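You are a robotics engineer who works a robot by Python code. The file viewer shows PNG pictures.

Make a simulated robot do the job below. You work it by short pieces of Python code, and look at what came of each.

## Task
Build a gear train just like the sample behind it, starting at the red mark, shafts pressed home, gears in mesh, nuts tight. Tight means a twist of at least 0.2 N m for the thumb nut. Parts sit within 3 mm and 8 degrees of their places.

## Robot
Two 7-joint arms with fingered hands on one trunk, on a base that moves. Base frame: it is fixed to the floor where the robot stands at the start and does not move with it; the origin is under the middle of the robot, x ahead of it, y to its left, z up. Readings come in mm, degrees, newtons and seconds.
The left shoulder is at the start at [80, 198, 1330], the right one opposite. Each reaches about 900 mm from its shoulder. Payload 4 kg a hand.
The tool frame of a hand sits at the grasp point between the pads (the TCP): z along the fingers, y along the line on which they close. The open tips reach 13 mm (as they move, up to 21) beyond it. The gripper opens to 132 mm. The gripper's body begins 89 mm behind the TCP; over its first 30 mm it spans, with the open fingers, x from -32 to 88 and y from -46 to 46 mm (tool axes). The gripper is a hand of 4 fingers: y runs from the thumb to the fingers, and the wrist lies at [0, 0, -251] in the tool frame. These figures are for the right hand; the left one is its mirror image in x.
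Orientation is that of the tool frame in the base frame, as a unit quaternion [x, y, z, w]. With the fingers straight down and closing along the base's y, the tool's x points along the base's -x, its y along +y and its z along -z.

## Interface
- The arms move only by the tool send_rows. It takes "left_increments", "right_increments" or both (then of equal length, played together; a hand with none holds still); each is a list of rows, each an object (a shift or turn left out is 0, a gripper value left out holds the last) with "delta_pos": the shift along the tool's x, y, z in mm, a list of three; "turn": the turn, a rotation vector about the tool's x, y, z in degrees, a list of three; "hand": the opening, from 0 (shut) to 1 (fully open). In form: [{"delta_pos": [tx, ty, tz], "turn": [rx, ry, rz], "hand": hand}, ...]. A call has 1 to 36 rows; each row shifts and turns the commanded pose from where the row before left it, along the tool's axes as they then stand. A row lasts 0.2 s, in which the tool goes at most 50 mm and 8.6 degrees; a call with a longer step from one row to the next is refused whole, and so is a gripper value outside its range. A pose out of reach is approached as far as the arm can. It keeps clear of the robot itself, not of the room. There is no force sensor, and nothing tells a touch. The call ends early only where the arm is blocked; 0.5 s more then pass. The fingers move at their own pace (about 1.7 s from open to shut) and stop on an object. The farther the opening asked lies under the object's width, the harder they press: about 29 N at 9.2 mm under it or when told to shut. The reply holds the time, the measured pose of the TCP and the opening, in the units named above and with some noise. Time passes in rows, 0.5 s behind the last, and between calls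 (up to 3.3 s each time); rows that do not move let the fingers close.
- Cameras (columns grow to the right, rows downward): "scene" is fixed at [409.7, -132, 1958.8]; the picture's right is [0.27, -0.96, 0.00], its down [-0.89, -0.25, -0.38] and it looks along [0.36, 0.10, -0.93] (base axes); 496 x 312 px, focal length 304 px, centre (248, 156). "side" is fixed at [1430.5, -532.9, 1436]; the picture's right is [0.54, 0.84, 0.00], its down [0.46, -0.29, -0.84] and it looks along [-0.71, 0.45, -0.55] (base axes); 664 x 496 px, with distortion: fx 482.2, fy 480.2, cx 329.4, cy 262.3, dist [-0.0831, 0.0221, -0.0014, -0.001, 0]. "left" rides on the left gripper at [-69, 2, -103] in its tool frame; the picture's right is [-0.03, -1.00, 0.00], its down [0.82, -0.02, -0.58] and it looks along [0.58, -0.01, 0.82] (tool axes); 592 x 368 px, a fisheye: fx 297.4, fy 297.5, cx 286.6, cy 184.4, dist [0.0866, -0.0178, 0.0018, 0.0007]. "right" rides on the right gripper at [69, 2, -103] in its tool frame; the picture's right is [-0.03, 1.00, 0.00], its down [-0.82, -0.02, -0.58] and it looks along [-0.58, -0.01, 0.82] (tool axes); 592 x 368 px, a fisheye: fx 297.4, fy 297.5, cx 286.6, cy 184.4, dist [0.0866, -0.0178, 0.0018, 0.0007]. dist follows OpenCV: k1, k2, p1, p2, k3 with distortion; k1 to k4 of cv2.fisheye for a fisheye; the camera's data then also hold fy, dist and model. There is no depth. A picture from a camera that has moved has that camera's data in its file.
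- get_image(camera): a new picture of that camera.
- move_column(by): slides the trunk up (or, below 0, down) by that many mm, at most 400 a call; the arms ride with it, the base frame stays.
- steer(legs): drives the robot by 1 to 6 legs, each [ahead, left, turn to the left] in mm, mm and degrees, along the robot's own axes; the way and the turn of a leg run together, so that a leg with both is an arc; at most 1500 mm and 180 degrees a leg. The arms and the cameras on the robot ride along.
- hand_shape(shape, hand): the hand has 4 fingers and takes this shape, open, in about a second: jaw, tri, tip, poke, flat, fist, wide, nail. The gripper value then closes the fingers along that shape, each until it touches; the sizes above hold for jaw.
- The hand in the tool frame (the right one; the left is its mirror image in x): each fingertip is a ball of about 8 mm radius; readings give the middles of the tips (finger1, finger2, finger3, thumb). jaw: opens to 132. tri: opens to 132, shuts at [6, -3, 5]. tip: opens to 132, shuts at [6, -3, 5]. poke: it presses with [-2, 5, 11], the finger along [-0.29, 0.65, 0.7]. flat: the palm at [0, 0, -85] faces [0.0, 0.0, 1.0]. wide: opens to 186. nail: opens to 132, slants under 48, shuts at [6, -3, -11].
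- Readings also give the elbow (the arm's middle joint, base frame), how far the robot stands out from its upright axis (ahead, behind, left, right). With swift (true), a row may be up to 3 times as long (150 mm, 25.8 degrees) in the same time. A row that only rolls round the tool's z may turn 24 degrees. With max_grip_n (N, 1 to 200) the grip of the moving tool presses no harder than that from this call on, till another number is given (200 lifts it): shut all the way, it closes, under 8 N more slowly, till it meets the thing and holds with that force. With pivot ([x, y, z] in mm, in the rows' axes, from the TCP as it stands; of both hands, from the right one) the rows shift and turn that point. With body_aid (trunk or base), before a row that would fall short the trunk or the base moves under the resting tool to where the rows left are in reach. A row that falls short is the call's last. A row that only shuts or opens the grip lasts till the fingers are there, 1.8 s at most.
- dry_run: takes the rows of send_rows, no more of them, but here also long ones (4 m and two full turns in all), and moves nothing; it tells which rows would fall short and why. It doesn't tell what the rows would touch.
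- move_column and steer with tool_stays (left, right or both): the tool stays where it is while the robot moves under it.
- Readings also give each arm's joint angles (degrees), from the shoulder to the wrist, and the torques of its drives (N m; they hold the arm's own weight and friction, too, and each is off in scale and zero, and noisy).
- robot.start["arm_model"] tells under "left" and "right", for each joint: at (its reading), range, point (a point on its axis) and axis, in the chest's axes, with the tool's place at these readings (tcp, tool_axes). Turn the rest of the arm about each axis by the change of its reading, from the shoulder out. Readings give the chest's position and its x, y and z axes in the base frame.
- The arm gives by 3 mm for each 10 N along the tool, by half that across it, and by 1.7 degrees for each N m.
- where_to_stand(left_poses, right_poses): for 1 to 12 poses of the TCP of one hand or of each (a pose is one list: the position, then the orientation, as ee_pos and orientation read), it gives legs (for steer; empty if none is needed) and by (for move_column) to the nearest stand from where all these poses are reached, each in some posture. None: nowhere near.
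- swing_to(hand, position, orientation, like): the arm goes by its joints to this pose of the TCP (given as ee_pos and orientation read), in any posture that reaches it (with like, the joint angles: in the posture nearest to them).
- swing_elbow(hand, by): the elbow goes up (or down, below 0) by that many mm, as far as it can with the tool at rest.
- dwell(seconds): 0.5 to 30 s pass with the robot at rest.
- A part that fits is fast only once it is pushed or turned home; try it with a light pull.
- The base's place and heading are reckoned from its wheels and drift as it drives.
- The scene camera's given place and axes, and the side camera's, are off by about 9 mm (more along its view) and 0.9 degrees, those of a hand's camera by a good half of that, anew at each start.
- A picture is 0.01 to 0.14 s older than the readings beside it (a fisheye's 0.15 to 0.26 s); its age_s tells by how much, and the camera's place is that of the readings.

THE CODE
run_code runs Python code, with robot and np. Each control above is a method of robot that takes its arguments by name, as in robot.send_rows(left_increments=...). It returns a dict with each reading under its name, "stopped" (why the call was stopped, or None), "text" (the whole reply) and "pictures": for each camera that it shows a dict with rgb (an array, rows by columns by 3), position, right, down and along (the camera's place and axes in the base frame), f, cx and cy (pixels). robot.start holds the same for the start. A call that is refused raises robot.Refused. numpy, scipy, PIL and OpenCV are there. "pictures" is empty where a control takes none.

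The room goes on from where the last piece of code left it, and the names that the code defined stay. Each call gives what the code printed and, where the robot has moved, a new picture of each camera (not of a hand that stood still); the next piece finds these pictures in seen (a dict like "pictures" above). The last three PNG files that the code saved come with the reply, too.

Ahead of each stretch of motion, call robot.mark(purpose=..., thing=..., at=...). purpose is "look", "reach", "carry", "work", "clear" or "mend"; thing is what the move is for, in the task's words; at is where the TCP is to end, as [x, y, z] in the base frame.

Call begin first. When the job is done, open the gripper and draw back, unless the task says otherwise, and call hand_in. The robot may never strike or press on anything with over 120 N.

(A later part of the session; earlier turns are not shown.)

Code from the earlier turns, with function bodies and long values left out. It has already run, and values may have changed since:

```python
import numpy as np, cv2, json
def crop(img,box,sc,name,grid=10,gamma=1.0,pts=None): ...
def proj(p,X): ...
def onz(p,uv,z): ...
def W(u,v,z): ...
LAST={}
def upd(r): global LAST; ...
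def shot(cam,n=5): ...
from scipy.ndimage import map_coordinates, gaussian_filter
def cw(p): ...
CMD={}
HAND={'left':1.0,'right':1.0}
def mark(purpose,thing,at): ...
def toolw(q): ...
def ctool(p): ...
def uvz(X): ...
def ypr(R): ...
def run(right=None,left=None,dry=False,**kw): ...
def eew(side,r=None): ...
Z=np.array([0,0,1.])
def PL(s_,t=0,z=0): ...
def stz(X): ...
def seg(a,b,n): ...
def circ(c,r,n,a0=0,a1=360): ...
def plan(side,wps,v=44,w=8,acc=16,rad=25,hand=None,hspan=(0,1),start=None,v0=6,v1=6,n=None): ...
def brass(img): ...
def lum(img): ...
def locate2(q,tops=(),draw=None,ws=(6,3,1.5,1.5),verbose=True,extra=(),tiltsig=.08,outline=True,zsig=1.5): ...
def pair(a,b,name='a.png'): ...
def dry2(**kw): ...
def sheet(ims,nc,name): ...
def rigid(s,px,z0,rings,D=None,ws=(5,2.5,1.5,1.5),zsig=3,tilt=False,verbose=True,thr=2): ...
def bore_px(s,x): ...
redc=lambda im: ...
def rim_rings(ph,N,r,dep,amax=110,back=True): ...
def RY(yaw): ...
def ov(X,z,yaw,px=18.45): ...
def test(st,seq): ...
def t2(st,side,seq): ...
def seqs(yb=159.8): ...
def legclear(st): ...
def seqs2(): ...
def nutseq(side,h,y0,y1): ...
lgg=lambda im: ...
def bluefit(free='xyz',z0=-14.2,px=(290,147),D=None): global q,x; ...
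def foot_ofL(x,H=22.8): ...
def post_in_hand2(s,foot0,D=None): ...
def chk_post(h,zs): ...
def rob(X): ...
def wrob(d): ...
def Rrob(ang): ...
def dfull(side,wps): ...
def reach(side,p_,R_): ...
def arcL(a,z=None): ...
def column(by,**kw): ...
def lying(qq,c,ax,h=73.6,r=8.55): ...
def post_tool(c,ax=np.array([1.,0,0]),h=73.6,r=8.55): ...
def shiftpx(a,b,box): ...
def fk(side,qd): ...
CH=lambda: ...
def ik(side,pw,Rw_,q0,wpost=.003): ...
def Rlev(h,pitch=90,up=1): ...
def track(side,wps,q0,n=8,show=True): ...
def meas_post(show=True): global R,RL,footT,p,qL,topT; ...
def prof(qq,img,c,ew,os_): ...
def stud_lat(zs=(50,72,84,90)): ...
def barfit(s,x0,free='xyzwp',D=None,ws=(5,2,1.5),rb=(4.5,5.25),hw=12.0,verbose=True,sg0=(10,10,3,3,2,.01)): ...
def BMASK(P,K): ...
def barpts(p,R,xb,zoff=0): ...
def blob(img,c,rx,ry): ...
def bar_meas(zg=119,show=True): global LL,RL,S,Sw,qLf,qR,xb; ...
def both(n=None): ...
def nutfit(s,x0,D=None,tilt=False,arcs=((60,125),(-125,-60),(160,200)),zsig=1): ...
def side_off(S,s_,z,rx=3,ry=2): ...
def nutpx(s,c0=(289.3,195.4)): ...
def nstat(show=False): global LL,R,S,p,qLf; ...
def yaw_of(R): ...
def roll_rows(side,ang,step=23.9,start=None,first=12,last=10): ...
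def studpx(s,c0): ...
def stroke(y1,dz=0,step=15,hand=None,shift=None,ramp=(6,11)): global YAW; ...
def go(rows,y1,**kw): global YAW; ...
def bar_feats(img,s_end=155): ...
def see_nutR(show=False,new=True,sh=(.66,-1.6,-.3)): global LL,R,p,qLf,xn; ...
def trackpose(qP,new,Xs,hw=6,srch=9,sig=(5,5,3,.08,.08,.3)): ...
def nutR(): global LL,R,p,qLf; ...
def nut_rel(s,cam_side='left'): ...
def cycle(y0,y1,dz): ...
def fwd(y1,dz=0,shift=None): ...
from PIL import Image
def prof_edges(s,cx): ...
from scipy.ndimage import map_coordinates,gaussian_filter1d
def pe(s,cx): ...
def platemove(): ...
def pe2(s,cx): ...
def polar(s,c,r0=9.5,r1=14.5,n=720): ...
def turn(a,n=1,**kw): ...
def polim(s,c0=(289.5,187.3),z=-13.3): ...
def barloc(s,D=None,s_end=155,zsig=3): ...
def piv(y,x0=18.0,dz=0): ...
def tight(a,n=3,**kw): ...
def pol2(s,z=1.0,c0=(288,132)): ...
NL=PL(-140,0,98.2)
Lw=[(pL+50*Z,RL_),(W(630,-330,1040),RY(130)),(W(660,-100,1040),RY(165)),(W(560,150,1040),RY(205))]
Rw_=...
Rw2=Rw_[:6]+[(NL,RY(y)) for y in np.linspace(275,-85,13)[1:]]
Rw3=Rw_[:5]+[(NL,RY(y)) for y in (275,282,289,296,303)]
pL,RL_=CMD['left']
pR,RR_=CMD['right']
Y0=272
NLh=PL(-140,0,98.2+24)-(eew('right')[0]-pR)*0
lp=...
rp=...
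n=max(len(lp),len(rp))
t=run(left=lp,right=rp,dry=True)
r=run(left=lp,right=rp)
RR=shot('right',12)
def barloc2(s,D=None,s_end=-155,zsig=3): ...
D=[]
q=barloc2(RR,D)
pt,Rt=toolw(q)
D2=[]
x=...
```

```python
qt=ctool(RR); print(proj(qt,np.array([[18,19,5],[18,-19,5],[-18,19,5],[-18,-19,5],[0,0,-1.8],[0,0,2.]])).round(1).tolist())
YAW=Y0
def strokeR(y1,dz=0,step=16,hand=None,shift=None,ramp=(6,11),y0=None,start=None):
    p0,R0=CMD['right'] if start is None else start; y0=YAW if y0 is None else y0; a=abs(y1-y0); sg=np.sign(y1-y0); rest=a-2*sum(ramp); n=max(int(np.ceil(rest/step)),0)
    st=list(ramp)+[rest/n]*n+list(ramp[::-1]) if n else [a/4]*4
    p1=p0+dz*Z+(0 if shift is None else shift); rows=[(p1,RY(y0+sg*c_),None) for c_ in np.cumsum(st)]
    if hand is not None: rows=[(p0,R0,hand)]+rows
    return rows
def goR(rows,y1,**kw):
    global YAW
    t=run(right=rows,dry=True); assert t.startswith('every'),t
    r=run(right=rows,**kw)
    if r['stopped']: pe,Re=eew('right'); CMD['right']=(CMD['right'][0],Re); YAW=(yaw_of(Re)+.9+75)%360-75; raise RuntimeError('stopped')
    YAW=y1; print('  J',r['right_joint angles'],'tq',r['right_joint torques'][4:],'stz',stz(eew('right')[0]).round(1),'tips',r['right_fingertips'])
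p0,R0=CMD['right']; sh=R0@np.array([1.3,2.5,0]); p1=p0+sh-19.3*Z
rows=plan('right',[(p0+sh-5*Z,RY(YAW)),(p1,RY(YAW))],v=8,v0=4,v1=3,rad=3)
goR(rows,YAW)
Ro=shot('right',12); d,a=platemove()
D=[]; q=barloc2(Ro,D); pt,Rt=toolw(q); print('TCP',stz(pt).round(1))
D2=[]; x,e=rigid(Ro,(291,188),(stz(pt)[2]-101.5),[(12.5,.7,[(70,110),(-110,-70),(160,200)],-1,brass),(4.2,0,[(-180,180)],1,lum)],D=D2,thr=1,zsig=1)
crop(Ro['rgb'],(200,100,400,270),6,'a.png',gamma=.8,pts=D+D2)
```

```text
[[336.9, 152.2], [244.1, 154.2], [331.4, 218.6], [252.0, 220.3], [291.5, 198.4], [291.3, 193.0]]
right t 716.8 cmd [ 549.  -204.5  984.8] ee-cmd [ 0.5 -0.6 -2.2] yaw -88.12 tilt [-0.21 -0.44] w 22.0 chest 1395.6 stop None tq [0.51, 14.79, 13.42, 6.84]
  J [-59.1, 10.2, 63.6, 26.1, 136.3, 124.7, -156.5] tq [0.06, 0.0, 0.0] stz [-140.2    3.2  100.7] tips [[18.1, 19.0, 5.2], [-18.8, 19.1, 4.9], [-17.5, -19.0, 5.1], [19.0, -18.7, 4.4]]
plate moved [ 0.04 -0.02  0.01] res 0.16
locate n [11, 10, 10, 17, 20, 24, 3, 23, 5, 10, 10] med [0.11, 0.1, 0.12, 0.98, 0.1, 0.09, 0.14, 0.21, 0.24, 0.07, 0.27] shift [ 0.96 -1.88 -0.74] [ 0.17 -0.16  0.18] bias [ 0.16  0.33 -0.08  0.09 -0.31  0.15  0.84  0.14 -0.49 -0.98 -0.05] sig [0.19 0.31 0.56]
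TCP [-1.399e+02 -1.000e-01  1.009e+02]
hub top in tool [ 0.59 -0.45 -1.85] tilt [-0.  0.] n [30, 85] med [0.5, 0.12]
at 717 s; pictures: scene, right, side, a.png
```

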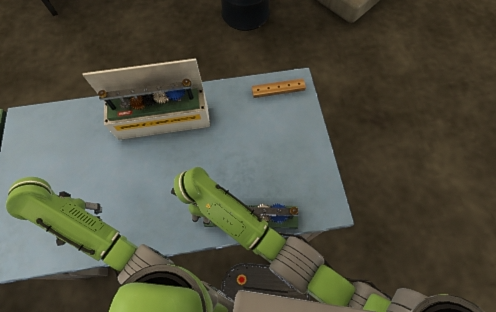

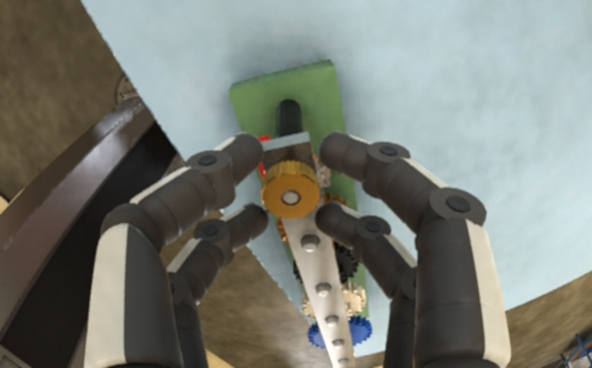

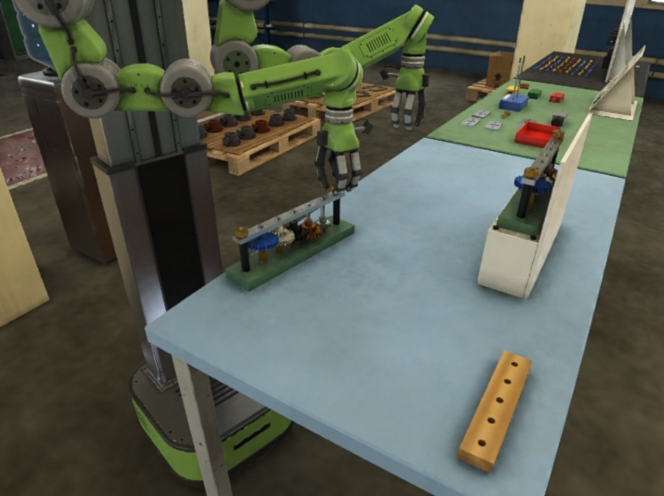

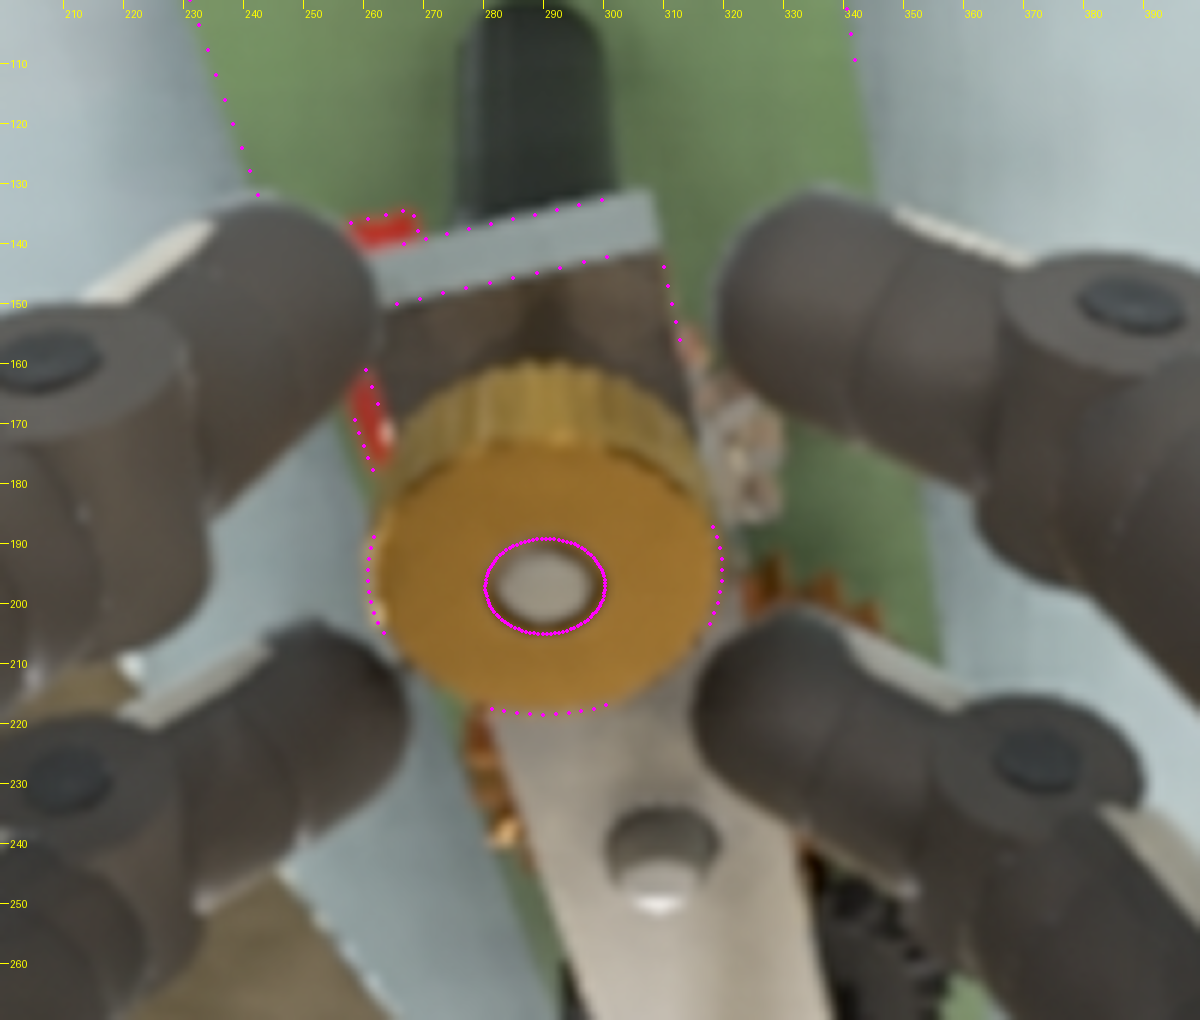

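```python
def peR(s,cx=290.5):
    im=s['f32']; ys=np.arange(150,232,.1)
    P=np.stack([np.mean([map_coordinates(im[:,:,k],[ys,np.full_like(ys,cx+d)],order=3) for d in np.linspace(-2.5,2.5,11)],0) for k in range(3)],1)
    def ed(ch,a,b,sg):
        d=sg*gaussian_filter1d(ch,6,order=1); m=(ys>a)&(ys<b); return ys[m][np.argmax(d[m])]
    B=P[:,2]; sf=ed(B,197,209,-1); nf=ed(P[:,0]-P[:,2],sf+4,226,-1); return dict(stud_far=round(float(sf),1),nut_far=round(float(nf),1),diff=round(float(nf-sf),1))
print(peR(Ro))
p0,R0=CMD['right']; mark('work','thumb nut, left stud',p0)
goR([(p0,R0,0.),(p0,R0,None),(p0,R0,None)]+strokeR(-65),-65,max_grip_n=12)
Rc=shot('right',10); d,a=platemove(); print(peR(Rc),studpx(Rc,(290,197)).round(1))
pair(crop(Ro['rgb'],(230,135,350,245),6,None,gamma=.8),crop(Rc['rgb'],(230,135,350,245),6,None,gamma=.8),'a.png')
```

```text
{'stud_far': 202.9, 'nut_far': 218.2, 'diff': 15.3}
right t 723.3 cmd [ 549.  -204.5  984.8] ee-cmd [ 0.8 -1.  -2.2] yaw -65.59 tilt [-0.26 -0.02] w 0.0 chest 1394.5 stop None tq [-0.29, 16.82, 11.92, 6.52]
  J [-58.9, 28.4, 11.1, 75.0, 116.2, 152.6, 160.6] tq [0.52, 0.09, 0.02] stz [-139.9    3.5  100.7] tips [[18.1, 3.2, 3.6], [-18.5, 3.2, 5.4], [-18.0, -2.7, 4.8], [19.6, -3.4, 4.5]]
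plate moved [-0.18 -0.04  0.05] res 0.14
{'stud_far': 201.1, 'nut_far': 215.3, 'diff': 14.2} [288.6 195.5]
at 723 s; pictures: scene, right, side, a.png
```

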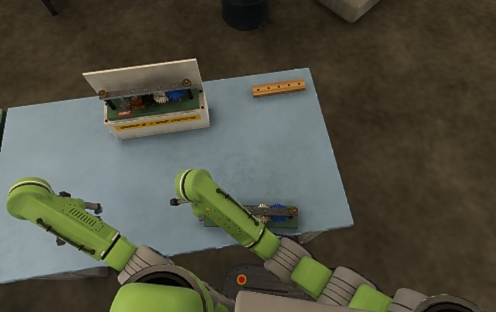

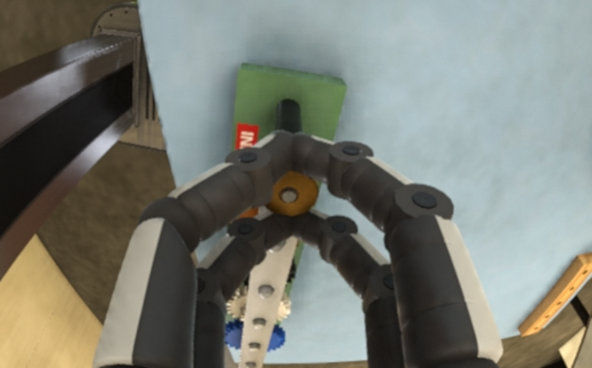

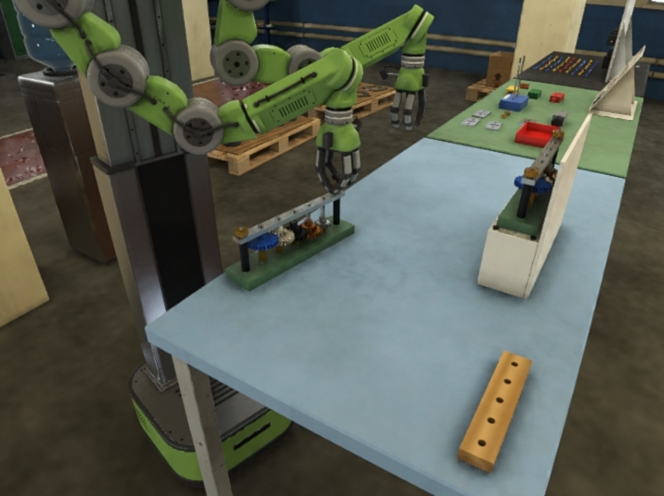

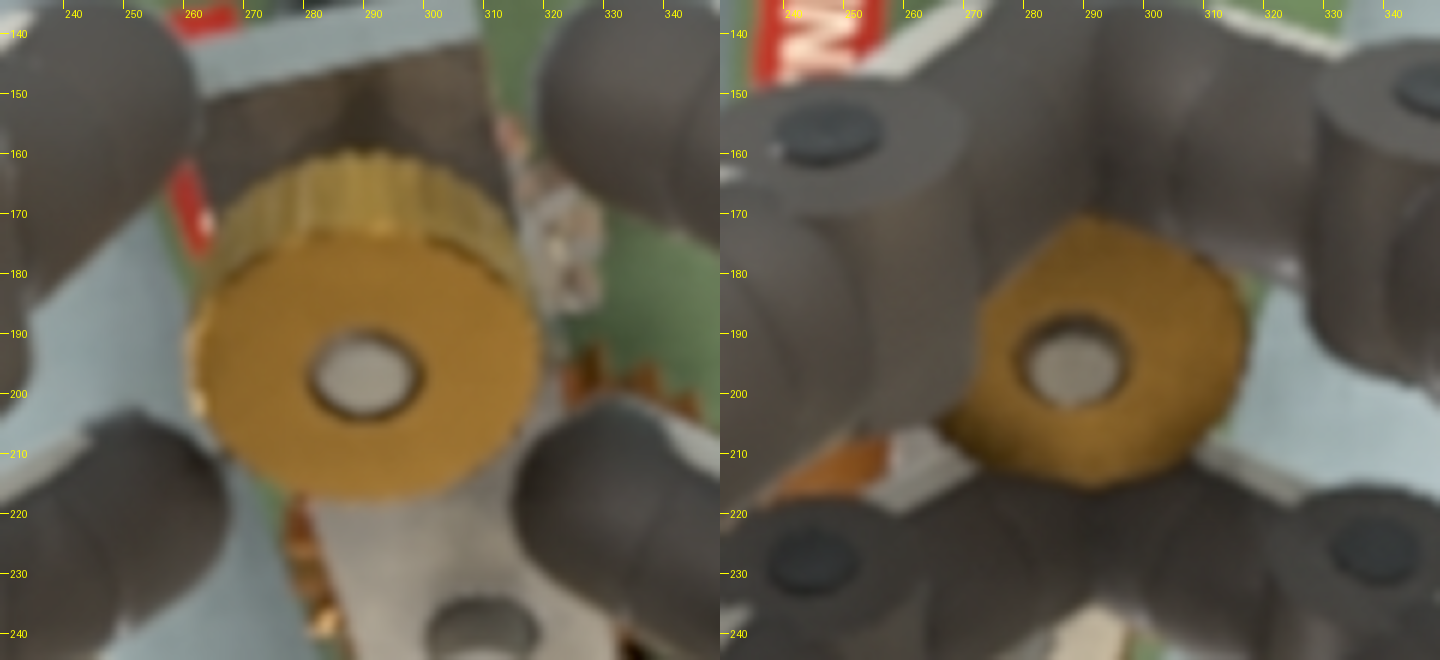

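```python
ROs=[Ro]
def back(y0=272,dz=0):
    goR(strokeR(y0,dz=dz,hand=20/132,step=18),y0); s=shot('right',12); ROs.append(s); px=studpx(s,(290,197)); print('open',px.round(1),peR(s)); d,a=platemove()
    assert d<1.5 and abs(a)<.6 and abs(px[0]-290.5)<5 and abs(px[1]-198)<6; return s
def fwdR(y1=-65,**kw):
    p0,R0=CMD['right']; goR([(p0,R0,0.),(p0,R0,None)]+strokeR(y1),y1,**kw); s=shot('right',10); d,a=platemove(); print('closed',studpx(s,(290,197)).round(1),peR(s))
    assert d<1.5 and abs(a)<.6; return s
back(dz=-.8); Rc=fwdR()
sheet([crop(x['rgb'],(230,135,350,245),4,None,gamma=.8) for x in ROs[-2:]+[Rc]],3,'a.png')
```

```text
right t 728.7 cmd [ 549.  -204.5  984. ] ee-cmd [ 0.2  0.8 -3. ] yaw -88.12 tilt [-0.25 -0.33] w 21.0 chest 1395.2 stop None tq [0.14, 14.69, 13.14, 6.56]
  J [-59.0, 10.7, 60.2, 30.5, 134.9, 127.0, -157.9] tq [0.07, 0.08, 0.02] stz [-141.4    2.7   99.1] tips [[17.7, 17.8, 5.1], [-17.2, 17.0, 6.0], [-18.1, -17.9, 4.8], [17.6, -19.1, 5.0]]
open [291.7 198.3] {'stud_far': 206.0, 'nut_far': 219.9, 'diff': 13.9}
plate moved [0.16 0.07 0.  ] res 0.15
right t 734.7 cmd [ 549.  -204.5  984. ] ee-cmd [ 0.  -0.9 -3.3] yaw -65.49 tilt [ 0.13 -0.45] w 0.0 chest 1394.6 stop None tq [-1.27, 16.46, 12.21, 6.5]
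  J [-59.1, 29.5, 8.7, 76.6, 115.2, 153.2, 159.9] tq [0.65, 0.67, 0.05] stz [-139.8    2.8   98.8] tips [[18.4, 5.2, 5.3], [-18.2, 6.6, 3.9], [-18.0, -1.2, 3.3], [18.2, -4.9, 5.4]]
plate moved [-0.02 -0.06 -0.02] res 0.16
closed [287.2 194.6] {'stud_far': 202.5, 'nut_far': 213.1, 'diff': 10.6}
at 735 s; pictures: scene, side, a.png
```

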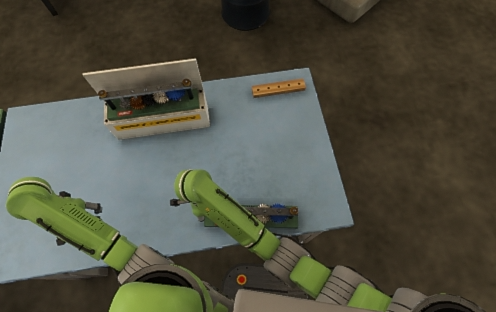

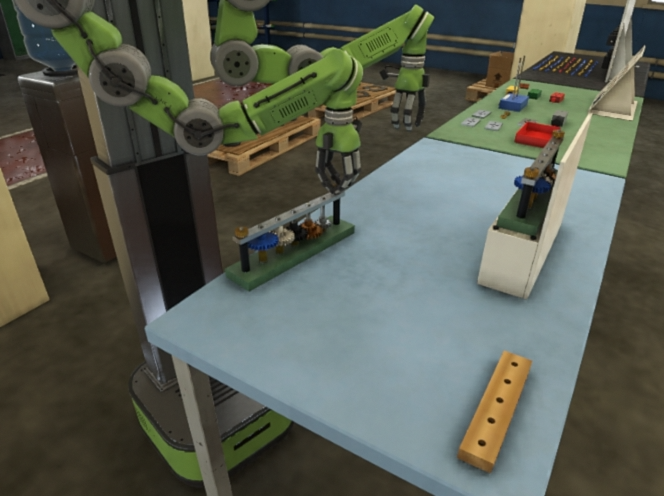

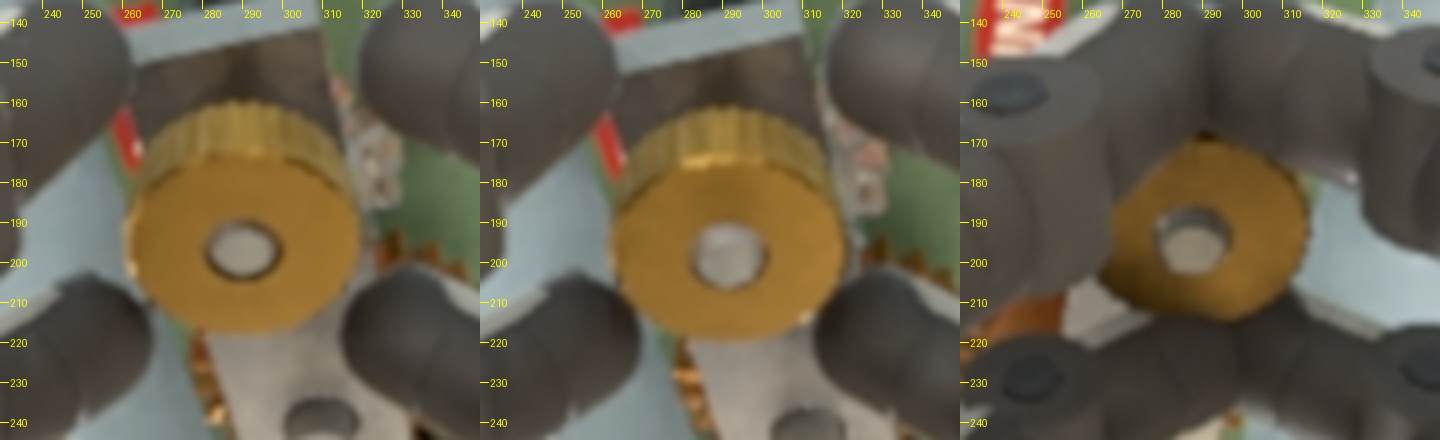

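```python
back(); Rc=fwdR()
sheet([crop(x['rgb'],(230,135,350,245),4,None,gamma=.8) for x in ROs[-2:]+[Rc]],3,'a.png')
```

```text
right t 740.2 cmd [ 549.  -204.5  984. ] ee-cmd [-0.4 -0.2 -2.9] yaw -88.29 tilt [-0.25 -0.33] w 19.0 chest 1393.7 stop None tq [0.79, 14.56, 13.15, 6.67]
  J [-59.1, 11.1, 58.4, 32.7, 133.9, 128.4, -158.6] tq [0.1, 0.01, 0.01] stz [-140.4    2.3   99.2] tips [[18.3, 18.0, 4.9], [-18.0, 18.1, 5.9], [-18.0, -18.4, 4.8], [19.8, -17.9, 5.5]]
open [290.4 196.3] {'stud_far': 204.7, 'nut_far': 216.9, 'diff': 12.2}
plate moved [ 0.02 -0.    0.01] res 0.14
right t 746.3 cmd [ 549.  -204.5  984. ] ee-cmd [ 0.2 -1.1 -2.7] yaw -65.49 tilt [-0.4  -0.23] w 0.3 chest 1393.6 stop None tq [-0.75, 17.31, 12.67, 6.91]
  J [-59.0, 30.6, 6.9, 77.3, 115.1, 153.6, 159.6] tq [0.48, 0.34, -0.06] stz [-139.7    3.1   99.4] tips [[18.1, 3.8, 4.1], [-18.0, 3.7, 5.1], [-18.7, -3.1, 2.3], [19.1, -2.3, 5.2]]
plate moved [ 0.04 -0.12 -0.01] res 0.16
closed [286.6 194.7] {'stud_far': 203.4, 'nut_far': 212.7, 'diff': 9.3}
at 746 s; pictures: scene, side, a.png
```

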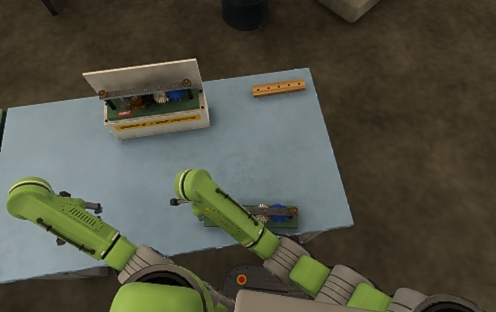

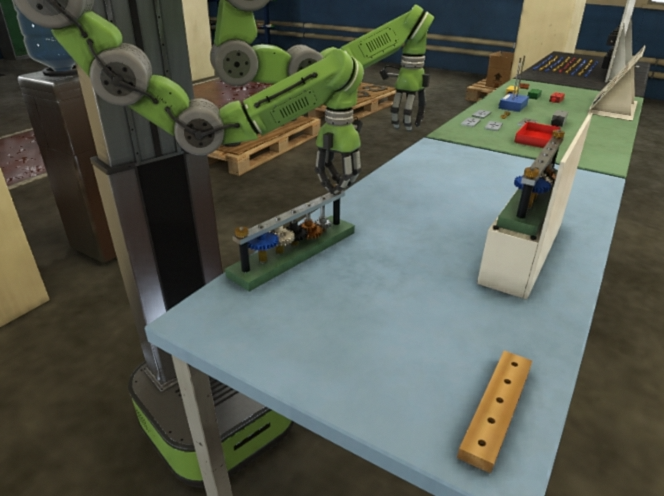

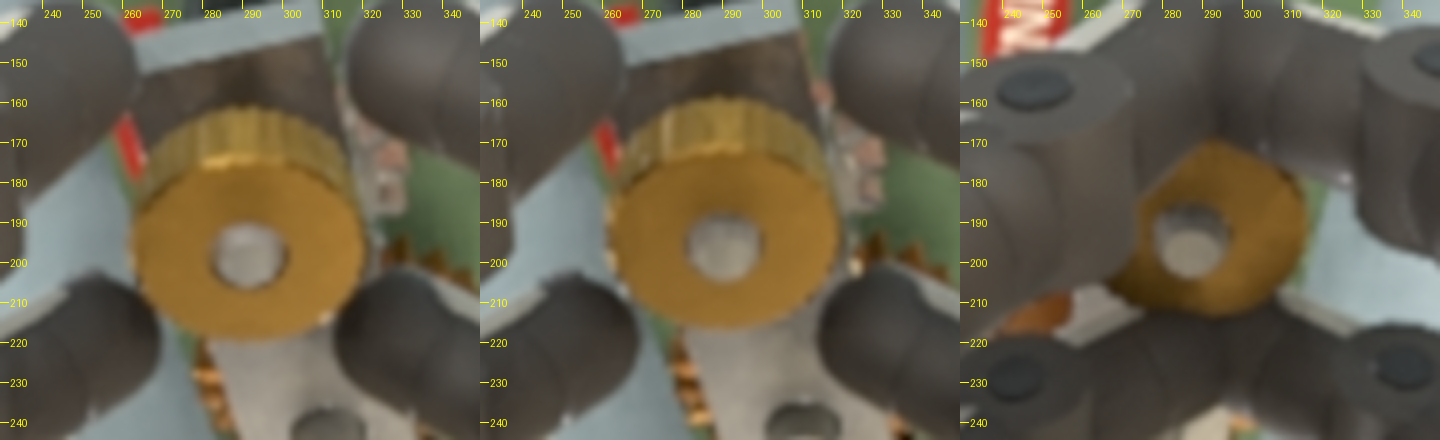

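```python
back(dz=-.4); R1=fwdR(60,max_grip_n=10)
if abs(LAST['right_joint torques'][6])<.13:
    goR(strokeR(-65),-65); Rc=shot('right',10); d,a=platemove(); print('closed',studpx(Rc,(290,197)).round(1),peR(Rc))
sheet([crop(x['rgb'],(230,135,350,245),4,None,gamma=.8) for x in ROs[-1:]+[R1,Rc]],3,'a.png')
```

```text
right t 751.7 cmd [ 549.  -204.5  983.6] ee-cmd [-0.   0.1 -3.6] yaw -88.20 tilt [-0.18 -0.18] w 20.8 chest 1395.2 stop None tq [0.47, 14.64, 13.44, 6.26]
  J [-59.0, 11.2, 57.2, 34.4, 133.5, 129.2, -159.2] tq [-0.05, 0.15, -0.02] stz [-140.9    2.7   98.1] tips [[18.4, 18.3, 5.0], [-17.6, 17.9, 4.6], [-18.4, -17.3, 5.9], [18.9, -18.0, 5.7]]
open [290.4 196.5] {'stud_far': 205.3, 'nut_far': 216.2, 'diff': 10.9}
plate moved [-0.06  0.07  0.05] res 0.17
right t 756.4 cmd [ 549.  -204.5  983.6] ee-cmd [ 0.9 -2.6 -2.2] yaw 59.19 tilt [-0.22 -0.24] w 0.1 chest 1394.4 stop None tq [-0.21, 17.8, 12.86, 6.69]
  J [-59.0, 22.4, 24.9, 64.9, 120.4, 147.3, 40.1] tq [0.3, 0.01, 0.0] stz [-138.4    4.2   99.5] tips [[17.8, 1.9, 2.9], [-17.9, 6.0, 5.5], [-18.3, -1.3, 2.5], [18.2, -5.8, 5.3]]
plate moved [0.1  0.08 0.01] res 0.16
closed [292.8 192.7] {'stud_far': 202.3, 'nut_far': 211.7, 'diff': 9.4}
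right t 758.8 cmd [ 549.  -204.5  983.6] ee-cmd [ 0.7 -0.5 -2.6] yaw -65.75 tilt [-0.14 -0.21] w 0.1 chest 1395.2 stop None tq [-0.58, 16.75, 12.35, 6.78]
  J [-59.1, 30.8, 6.2, 77.9, 114.8, 153.9, 159.7] tq [0.74, 0.44, 0.04] stz [-140.5    3.5   99.1] tips [[17.8, 1.9, 2.9], [-17.9, 6.0, 5.5], [-18.3, -1.3, 2.5], [18.2, -5.8, 5.3]]
plate moved [-0.06 -0.02 -0.05] res 0.16
closed [287.9 194.1] {'stud_far': 203.5, 'nut_far': 210.2, 'diff': 6.7}
at 759 s; pictures: scene, side, a.png
```

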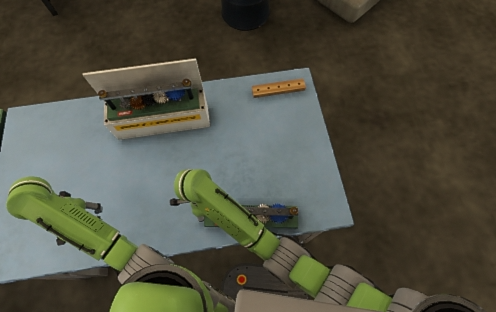

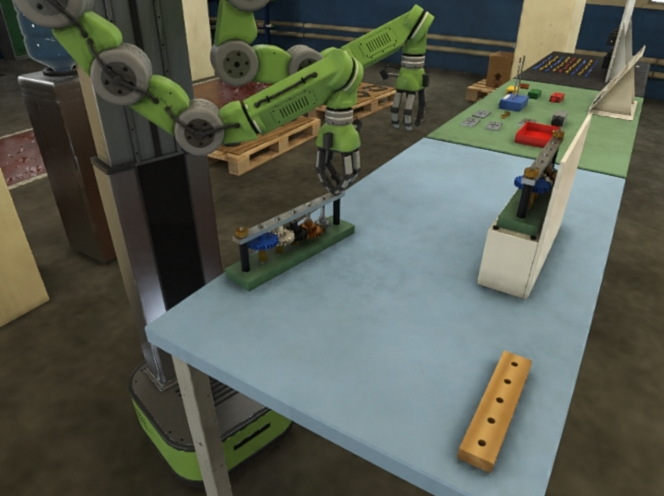

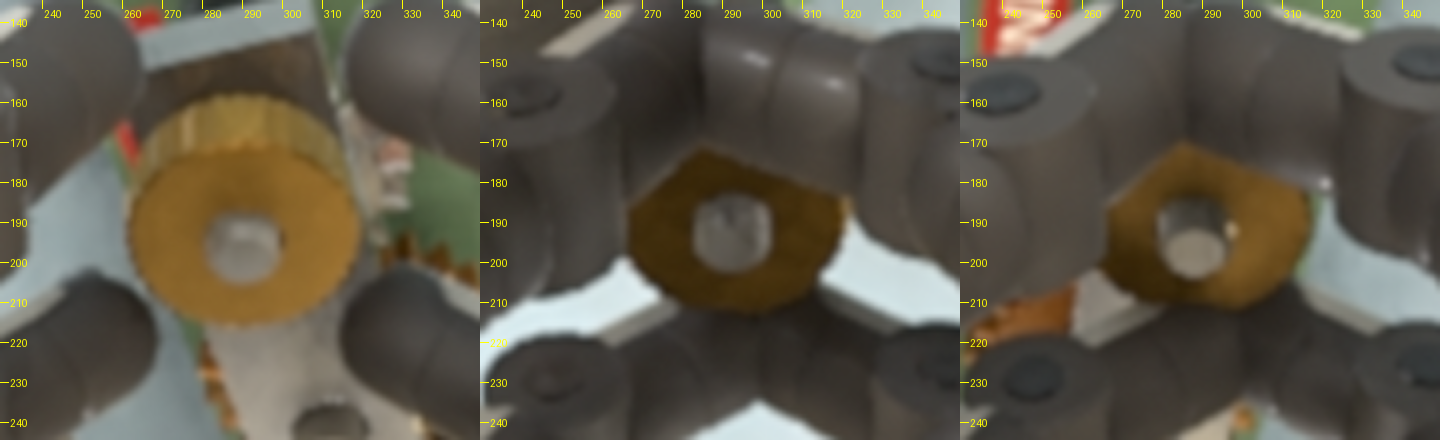

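```python
back(); R1=fwdR(135,max_grip_n=10)
def polR(s,z=2.,c0=(290,195),dy=4.):
    px=studpx(s,c0); cc=np.ravel(onz(ctool(s),np.array([[px[0],px[1]-dy]]),z)); p=polar(s,cc)
    return Image.fromarray(np.clip(255*(p/255).clip(0)**.7,0,255).astype(np.uint8)).resize((1440,130),Image.BICUBIC)
sheet([crop(x['rgb'],(230,135,350,245),4,None,gamma=.8) for x in ROs[-2:]+[R1]],3,'a.png')
S=shot('side',20); pair(crop(S['rgb'],(226,218,258,250),16,None,gamma=.8),crop(S['rgb'],(515,158,547,190),16,None,gamma=.8),'b.png')
```

```text
right t 764.3 cmd [ 549.  -204.5  983.6] ee-cmd [-0.9 -0.3 -2.5] yaw -88.12 tilt [-0.32 -0.11] w 19.2 chest 1393.6 stop None tq [0.34, 15.72, 13.55, 6.07]
  J [-59.0, 11.4, 56.4, 35.2, 133.3, 129.6, -159.5] tq [-0.09, 0.19, -0.08] stz [-140.3    1.8   99.2] tips [[18.0, 18.1, 4.7], [-18.0, 17.8, 5.2], [-18.1, -17.9, 6.1], [19.0, -18.3, 5.7]]
open [290.7 195.6] {'stud_far': 205.3, 'nut_far': 214.6, 'diff': 9.3}
plate moved [-0.01  0.05  0.  ] res 0.14
right t 768.0 cmd [ 549.  -204.5  983.6] ee-cmd [-0.2 -0.2 -2.6] yaw 134.32 tilt [-0.25 -0.06] w 0.1 chest 1393.5 stop None tq [0.89, 16.21, 13.02, 6.29]
  J [-58.9, 17.6, 36.2, 55.9, 125.0, 141.6, -30.5] tq [0.04, 0.02, -0.02] stz [-140.5    2.5   99.1] tips [[18.4, 3.0, 4.0], [-17.8, 8.0, 6.1], [-17.3, 0.1, 2.9], [18.4, -4.8, 5.3]]
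plate moved [-0.08 -0.03 -0.04] res 0.13
closed [294.3 192.7] {'stud_far': 202.1, 'nut_far': 210.1, 'diff': 8.0}
at 768 s; pictures: scene, right, side, a.png, b.png
```

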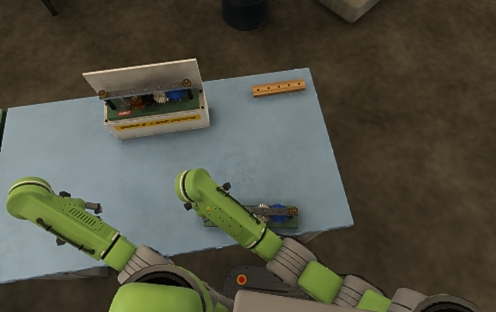

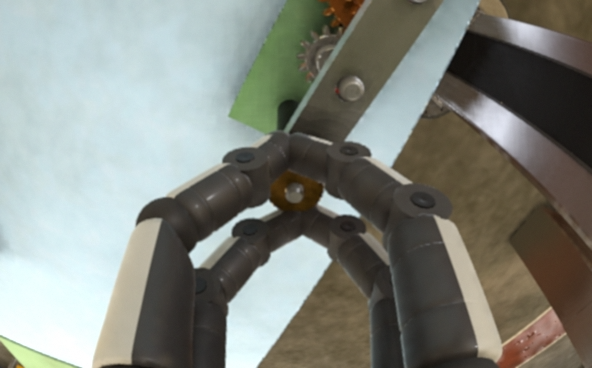

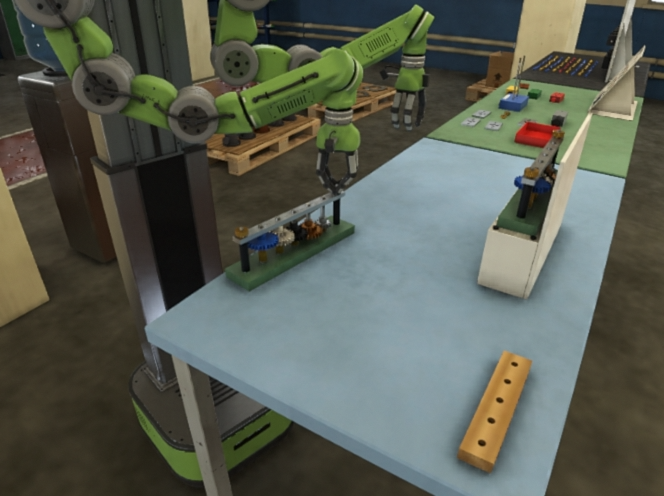

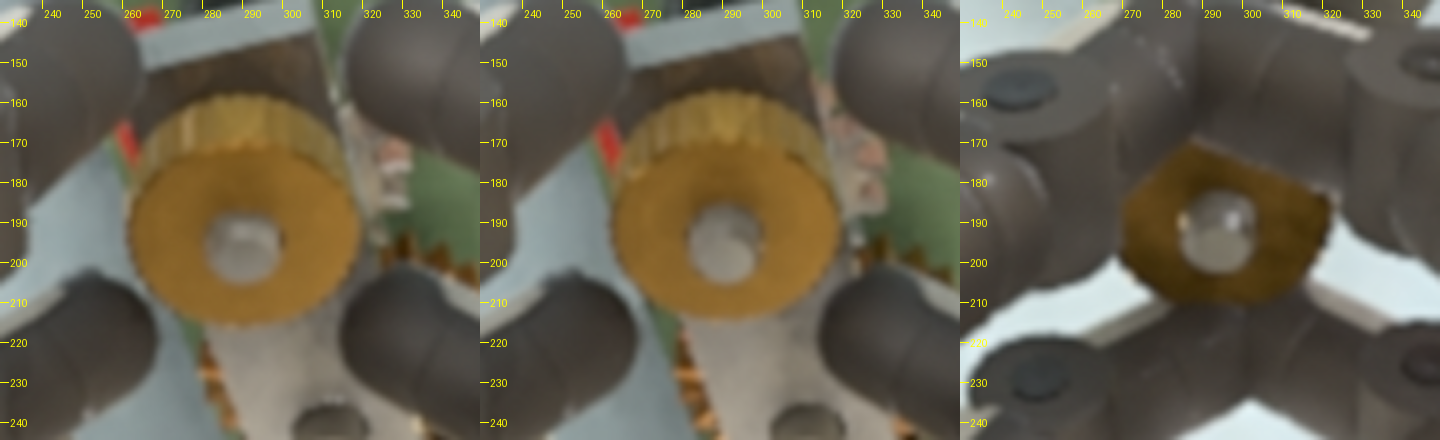

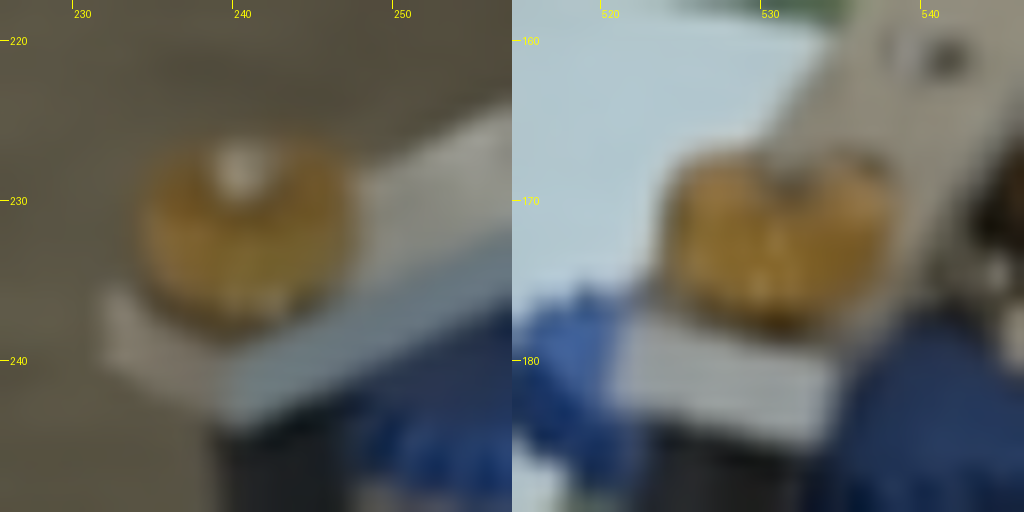

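```python
NB=CMD['right'][0].copy(); p0,R0=CMD['right']; NB=NB-1.3*Z+0.7*R0[:,1]
def pivR(y,x0=18.45,dz=0): R=RY(y); return (NB-x0*R[:,0]+dz*Z,R)
rows=[(p0,R0,35/132),(p0,R0,None),pivR(135,4,1)+(None,),pivR(135,11,.5)+(None,),pivR(135,16.5)+(None,),pivR(135)+(None,)]
mark('work','thumb nut, left stud',rows[-1][0]); goR(rows,135)
Ro2=shot('right',14); d,a=platemove()
qt=ctool(Ro2); P=np.concatenate([proj(qt,circ(np.array([18.45,0,z]),r,36)[0]) for z,r in((.5,12.5),(-4.3,3.2))])
x,e=rigid(Ro2,(290,155),.5,[(12.5,.7,[(60,125),(-125,-60),(140,220)],-1,brass)],thr=1,zsig=1.5)
crop(Ro2['rgb'],(200,90,380,240),7,'a.png',gamma=.8,pts=P)
```

```text
right t 770.3 cmd [ 542.1 -187.4  982.3] ee-cmd [-0.   0.4 -2. ] yaw 134.47 tilt [-0.25 -0.06] w 34.7 chest 1393.6 stop None tq [0.79, 15.27, 12.91, 6.67]
  J [-60.9, 19.8, 34.1, 55.1, 126.0, 140.3, -27.6] tq [0.03, 0.1, -0.03] stz [-156.6   -7.5   98.4] tips [[18.3, 25.8, 5.4], [-17.6, 25.3, 4.4], [-17.7, -25.4, 4.9], [19.1, -24.7, 4.9]]
plate moved [-0.16  0.04  0.01] res 0.13
hub top in tool [18.82  0.55  3.66] tilt [-0. -0.] n [52] med [0.17]
at 770 s; pictures: scene, right, side, a.png
```

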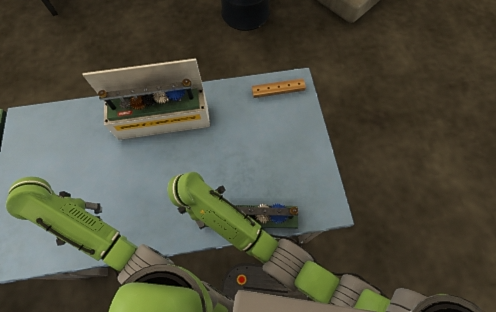

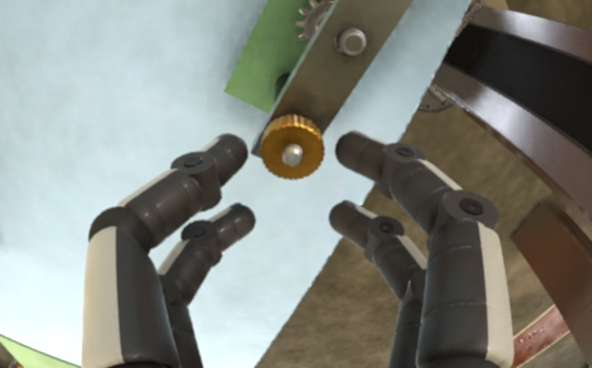

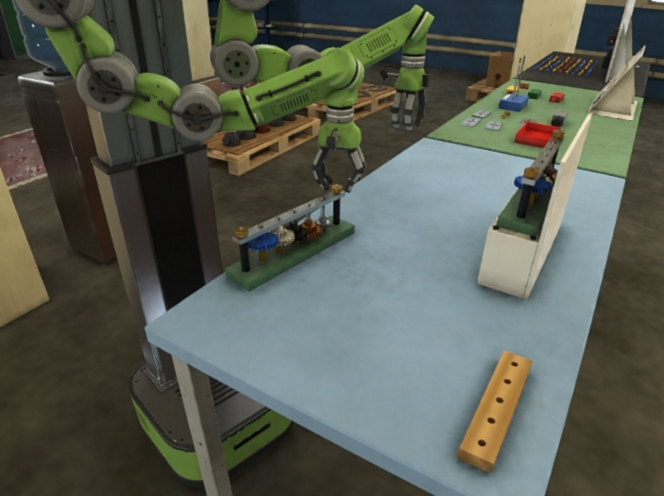

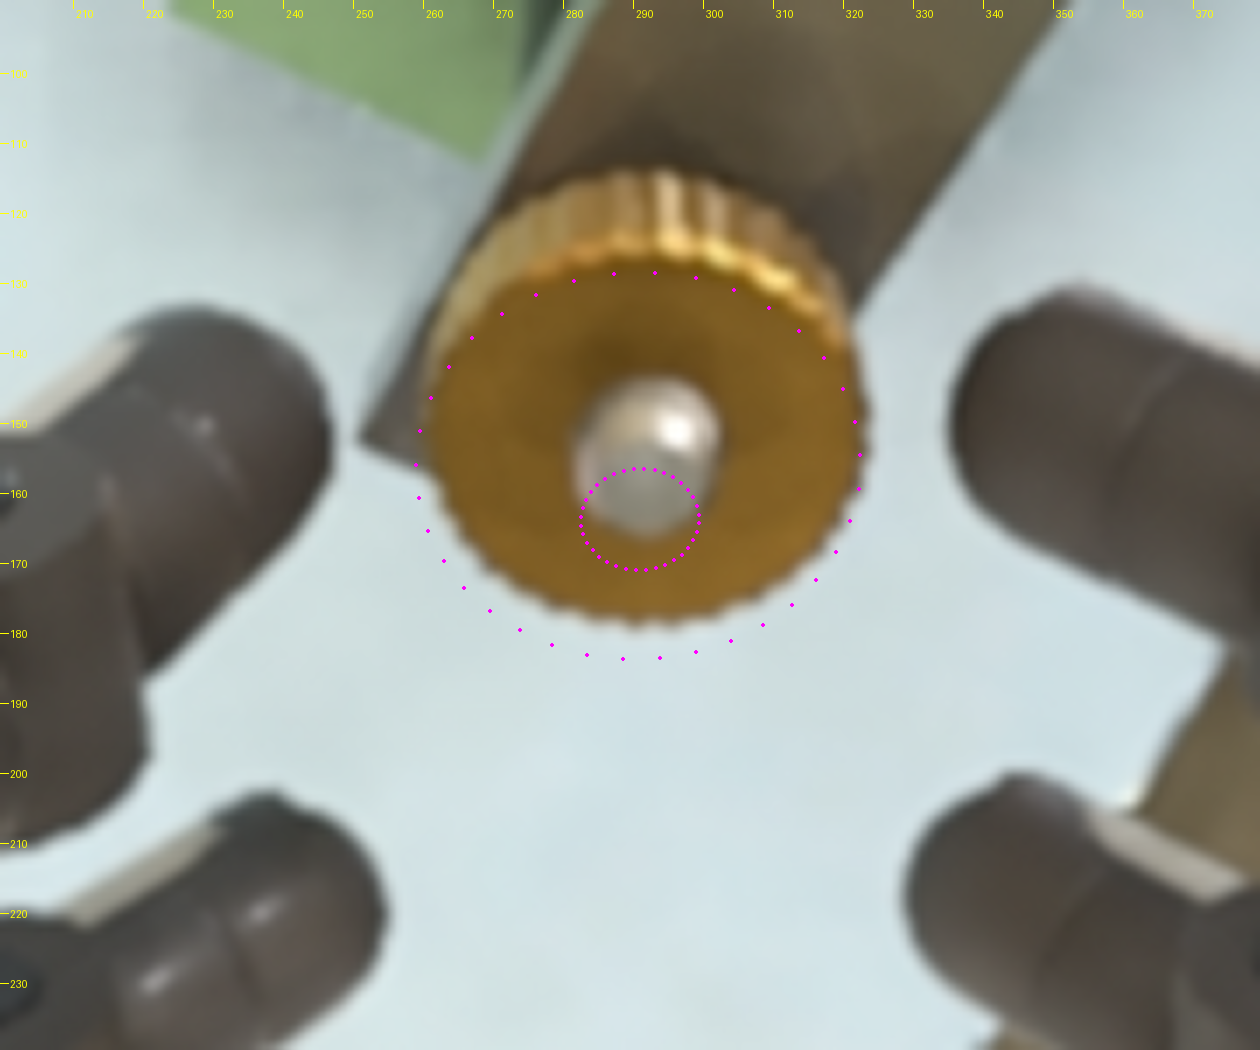

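```python
R0=CMD['right'][1]; NB=NB-2.1*Z+R0@np.array([.6,.5,0]); p1=pivR(135)[0]
goR([(p1,R0,None),(p1,R0,None),(p1,R0,0.)]+[(p1,R0,None)]*6,135,max_grip_n=22)
V0=shot('right',20); d,a=platemove()
pair(crop(Ro2['rgb'],(220,100,360,240),5,None,gamma=.8),crop(V0['rgb'],(220,100,360,240),5,None,gamma=.8),'a.png')
```

```text
right t 773.5 cmd [ 541.9 -188.1  980.2] ee-cmd [ 0.4 -0.4 -2.9] yaw 134.47 tilt [-0.24  0.1 ] w 13.5 chest 1395.3 stop None tq [0.81, 15.7, 13.62, 6.66]
  J [-60.8, 19.6, 33.8, 55.4, 126.5, 139.8, -27.3] tq [-0.26, 0.43, -0.1] stz [-154.9   -7.1   95.4] tips [[18.3, 17.0, 3.4], [-18.1, 3.4, 4.1], [-18.6, -5.8, 3.9], [19.1, -16.1, 3.9]]
plate moved [ 0.43 -0.13  0.03] res 0.16
at 773 s; pictures: scene, right, side, a.png
```

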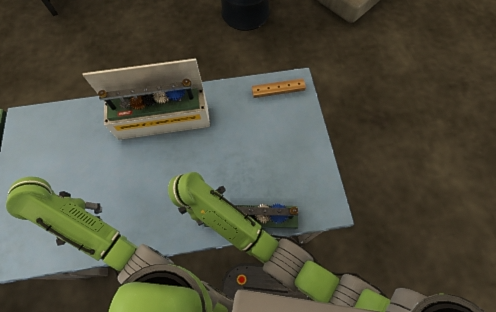

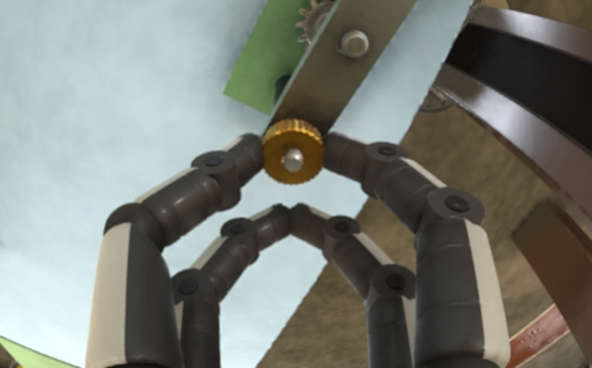

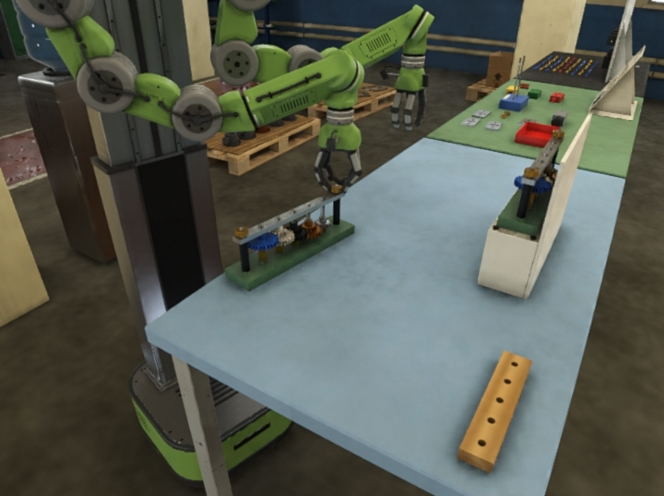

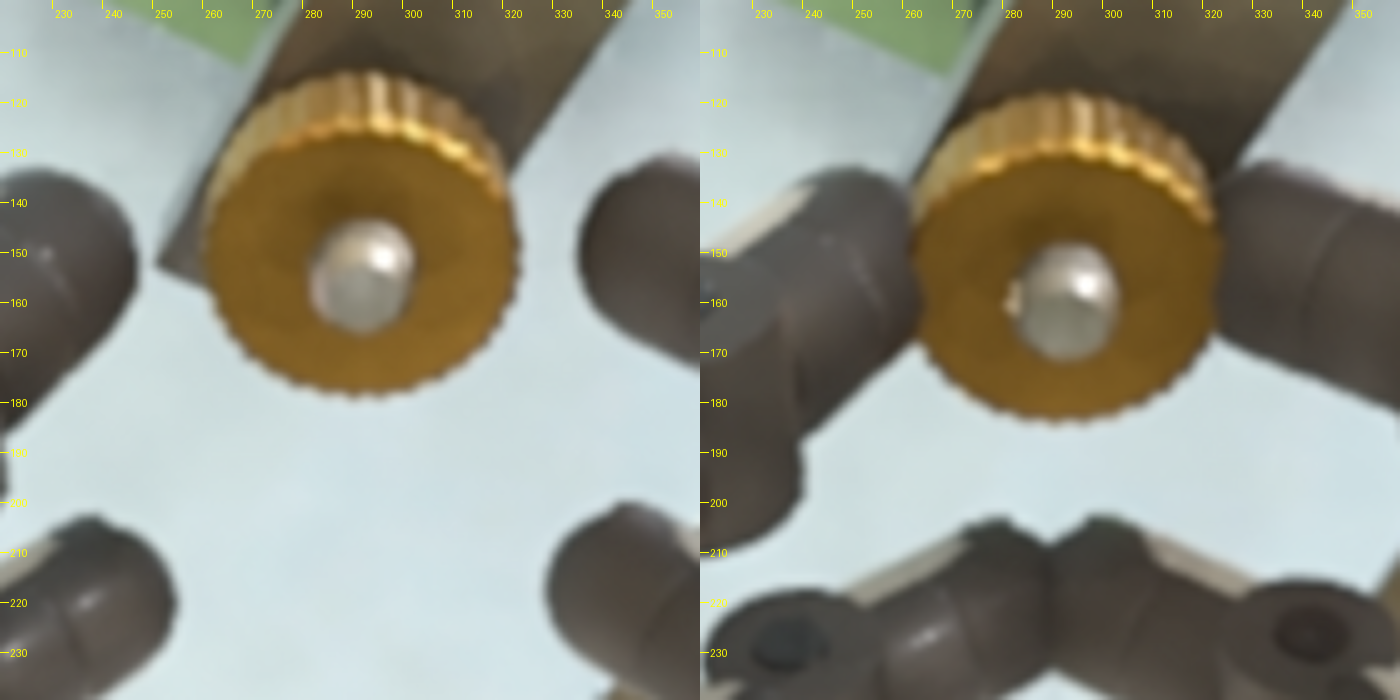

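```python
def tightR(a,n=3,**kw):
    y1=YAW-a; rows=[pivR(YAW-a*(i+1)/n)+(None,) for i in range(n)]; goR(rows,y1,**kw)
    s=shot('right',20); d,an=platemove(); px=studpx(s,(292,160)); print('  stud px',px.round(1)); return s,px,d,an
VV=[V0]; px0=studpx(V0,(292,160))
for i in range(3):
    s,px,d,an=tightR(19.3); VV.append(s)
    if abs(LAST['right_joint torques'][6])>.19 or abs(an)>.6 or d>1.5 or np.linalg.norm(px-px0)>4: break
sheet([polR(x,z=.5,c0=(292,160),dy=3.5) for x in VV],1,'b.png')
sheet([crop(x['rgb'],(220,105,360,215),5,None,gamma=.8) for x in VV],2,'a.png')
```

```text
right t 774.5 cmd [ 547.9 -187.   980.2] ee-cmd [ 1.7  0.2 -3.2] yaw 115.59 tilt [-0.06  0.1 ] w 13.3 chest 1395.3 stop None tq [1.45, 16.16, 13.22, 6.89]
  J [-60.4, 21.8, 30.2, 57.2, 126.0, 140.3, -9.3] tq [-0.25, 0.52, 0.18] stz [-1.584e+02  1.000e-01  9.510e+01] tips [[18.3, 17.0, 3.4], [-18.1, 3.4, 4.1], [-18.6, -5.8, 3.9], [17.8, -17.3, 3.8]]
plate moved [-0.16 -0.   -0.08] res 0.15
  stud px [291.7 160. ]
right t 775.9 cmd [ 554.1 -188.   980.2] ee-cmd [ 1.1 -0.2 -2.3] yaw 96.43 tilt [-0.13 -0.3 ] w 13.3 chest 1395.3 stop None tq [0.88, 18.17, 13.78, 7.33]
  J [-59.9, 24.3, 26.5, 58.5, 125.5, 140.7, 9.0] tq [-0.12, 0.24, 0.22] stz [-157.9    5.6   96. ] tips [[18.3, 17.0, 3.4], [-18.1, 3.4, 4.1], [-18.6, -5.8, 3.9], [18.3, -15.5, 4.4]]
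plate moved [-0.02 -0.02  0.14] res 0.15
  stud px [291.6 159.9]
at 776 s; pictures: scene, right, side, b.png, a.png
```

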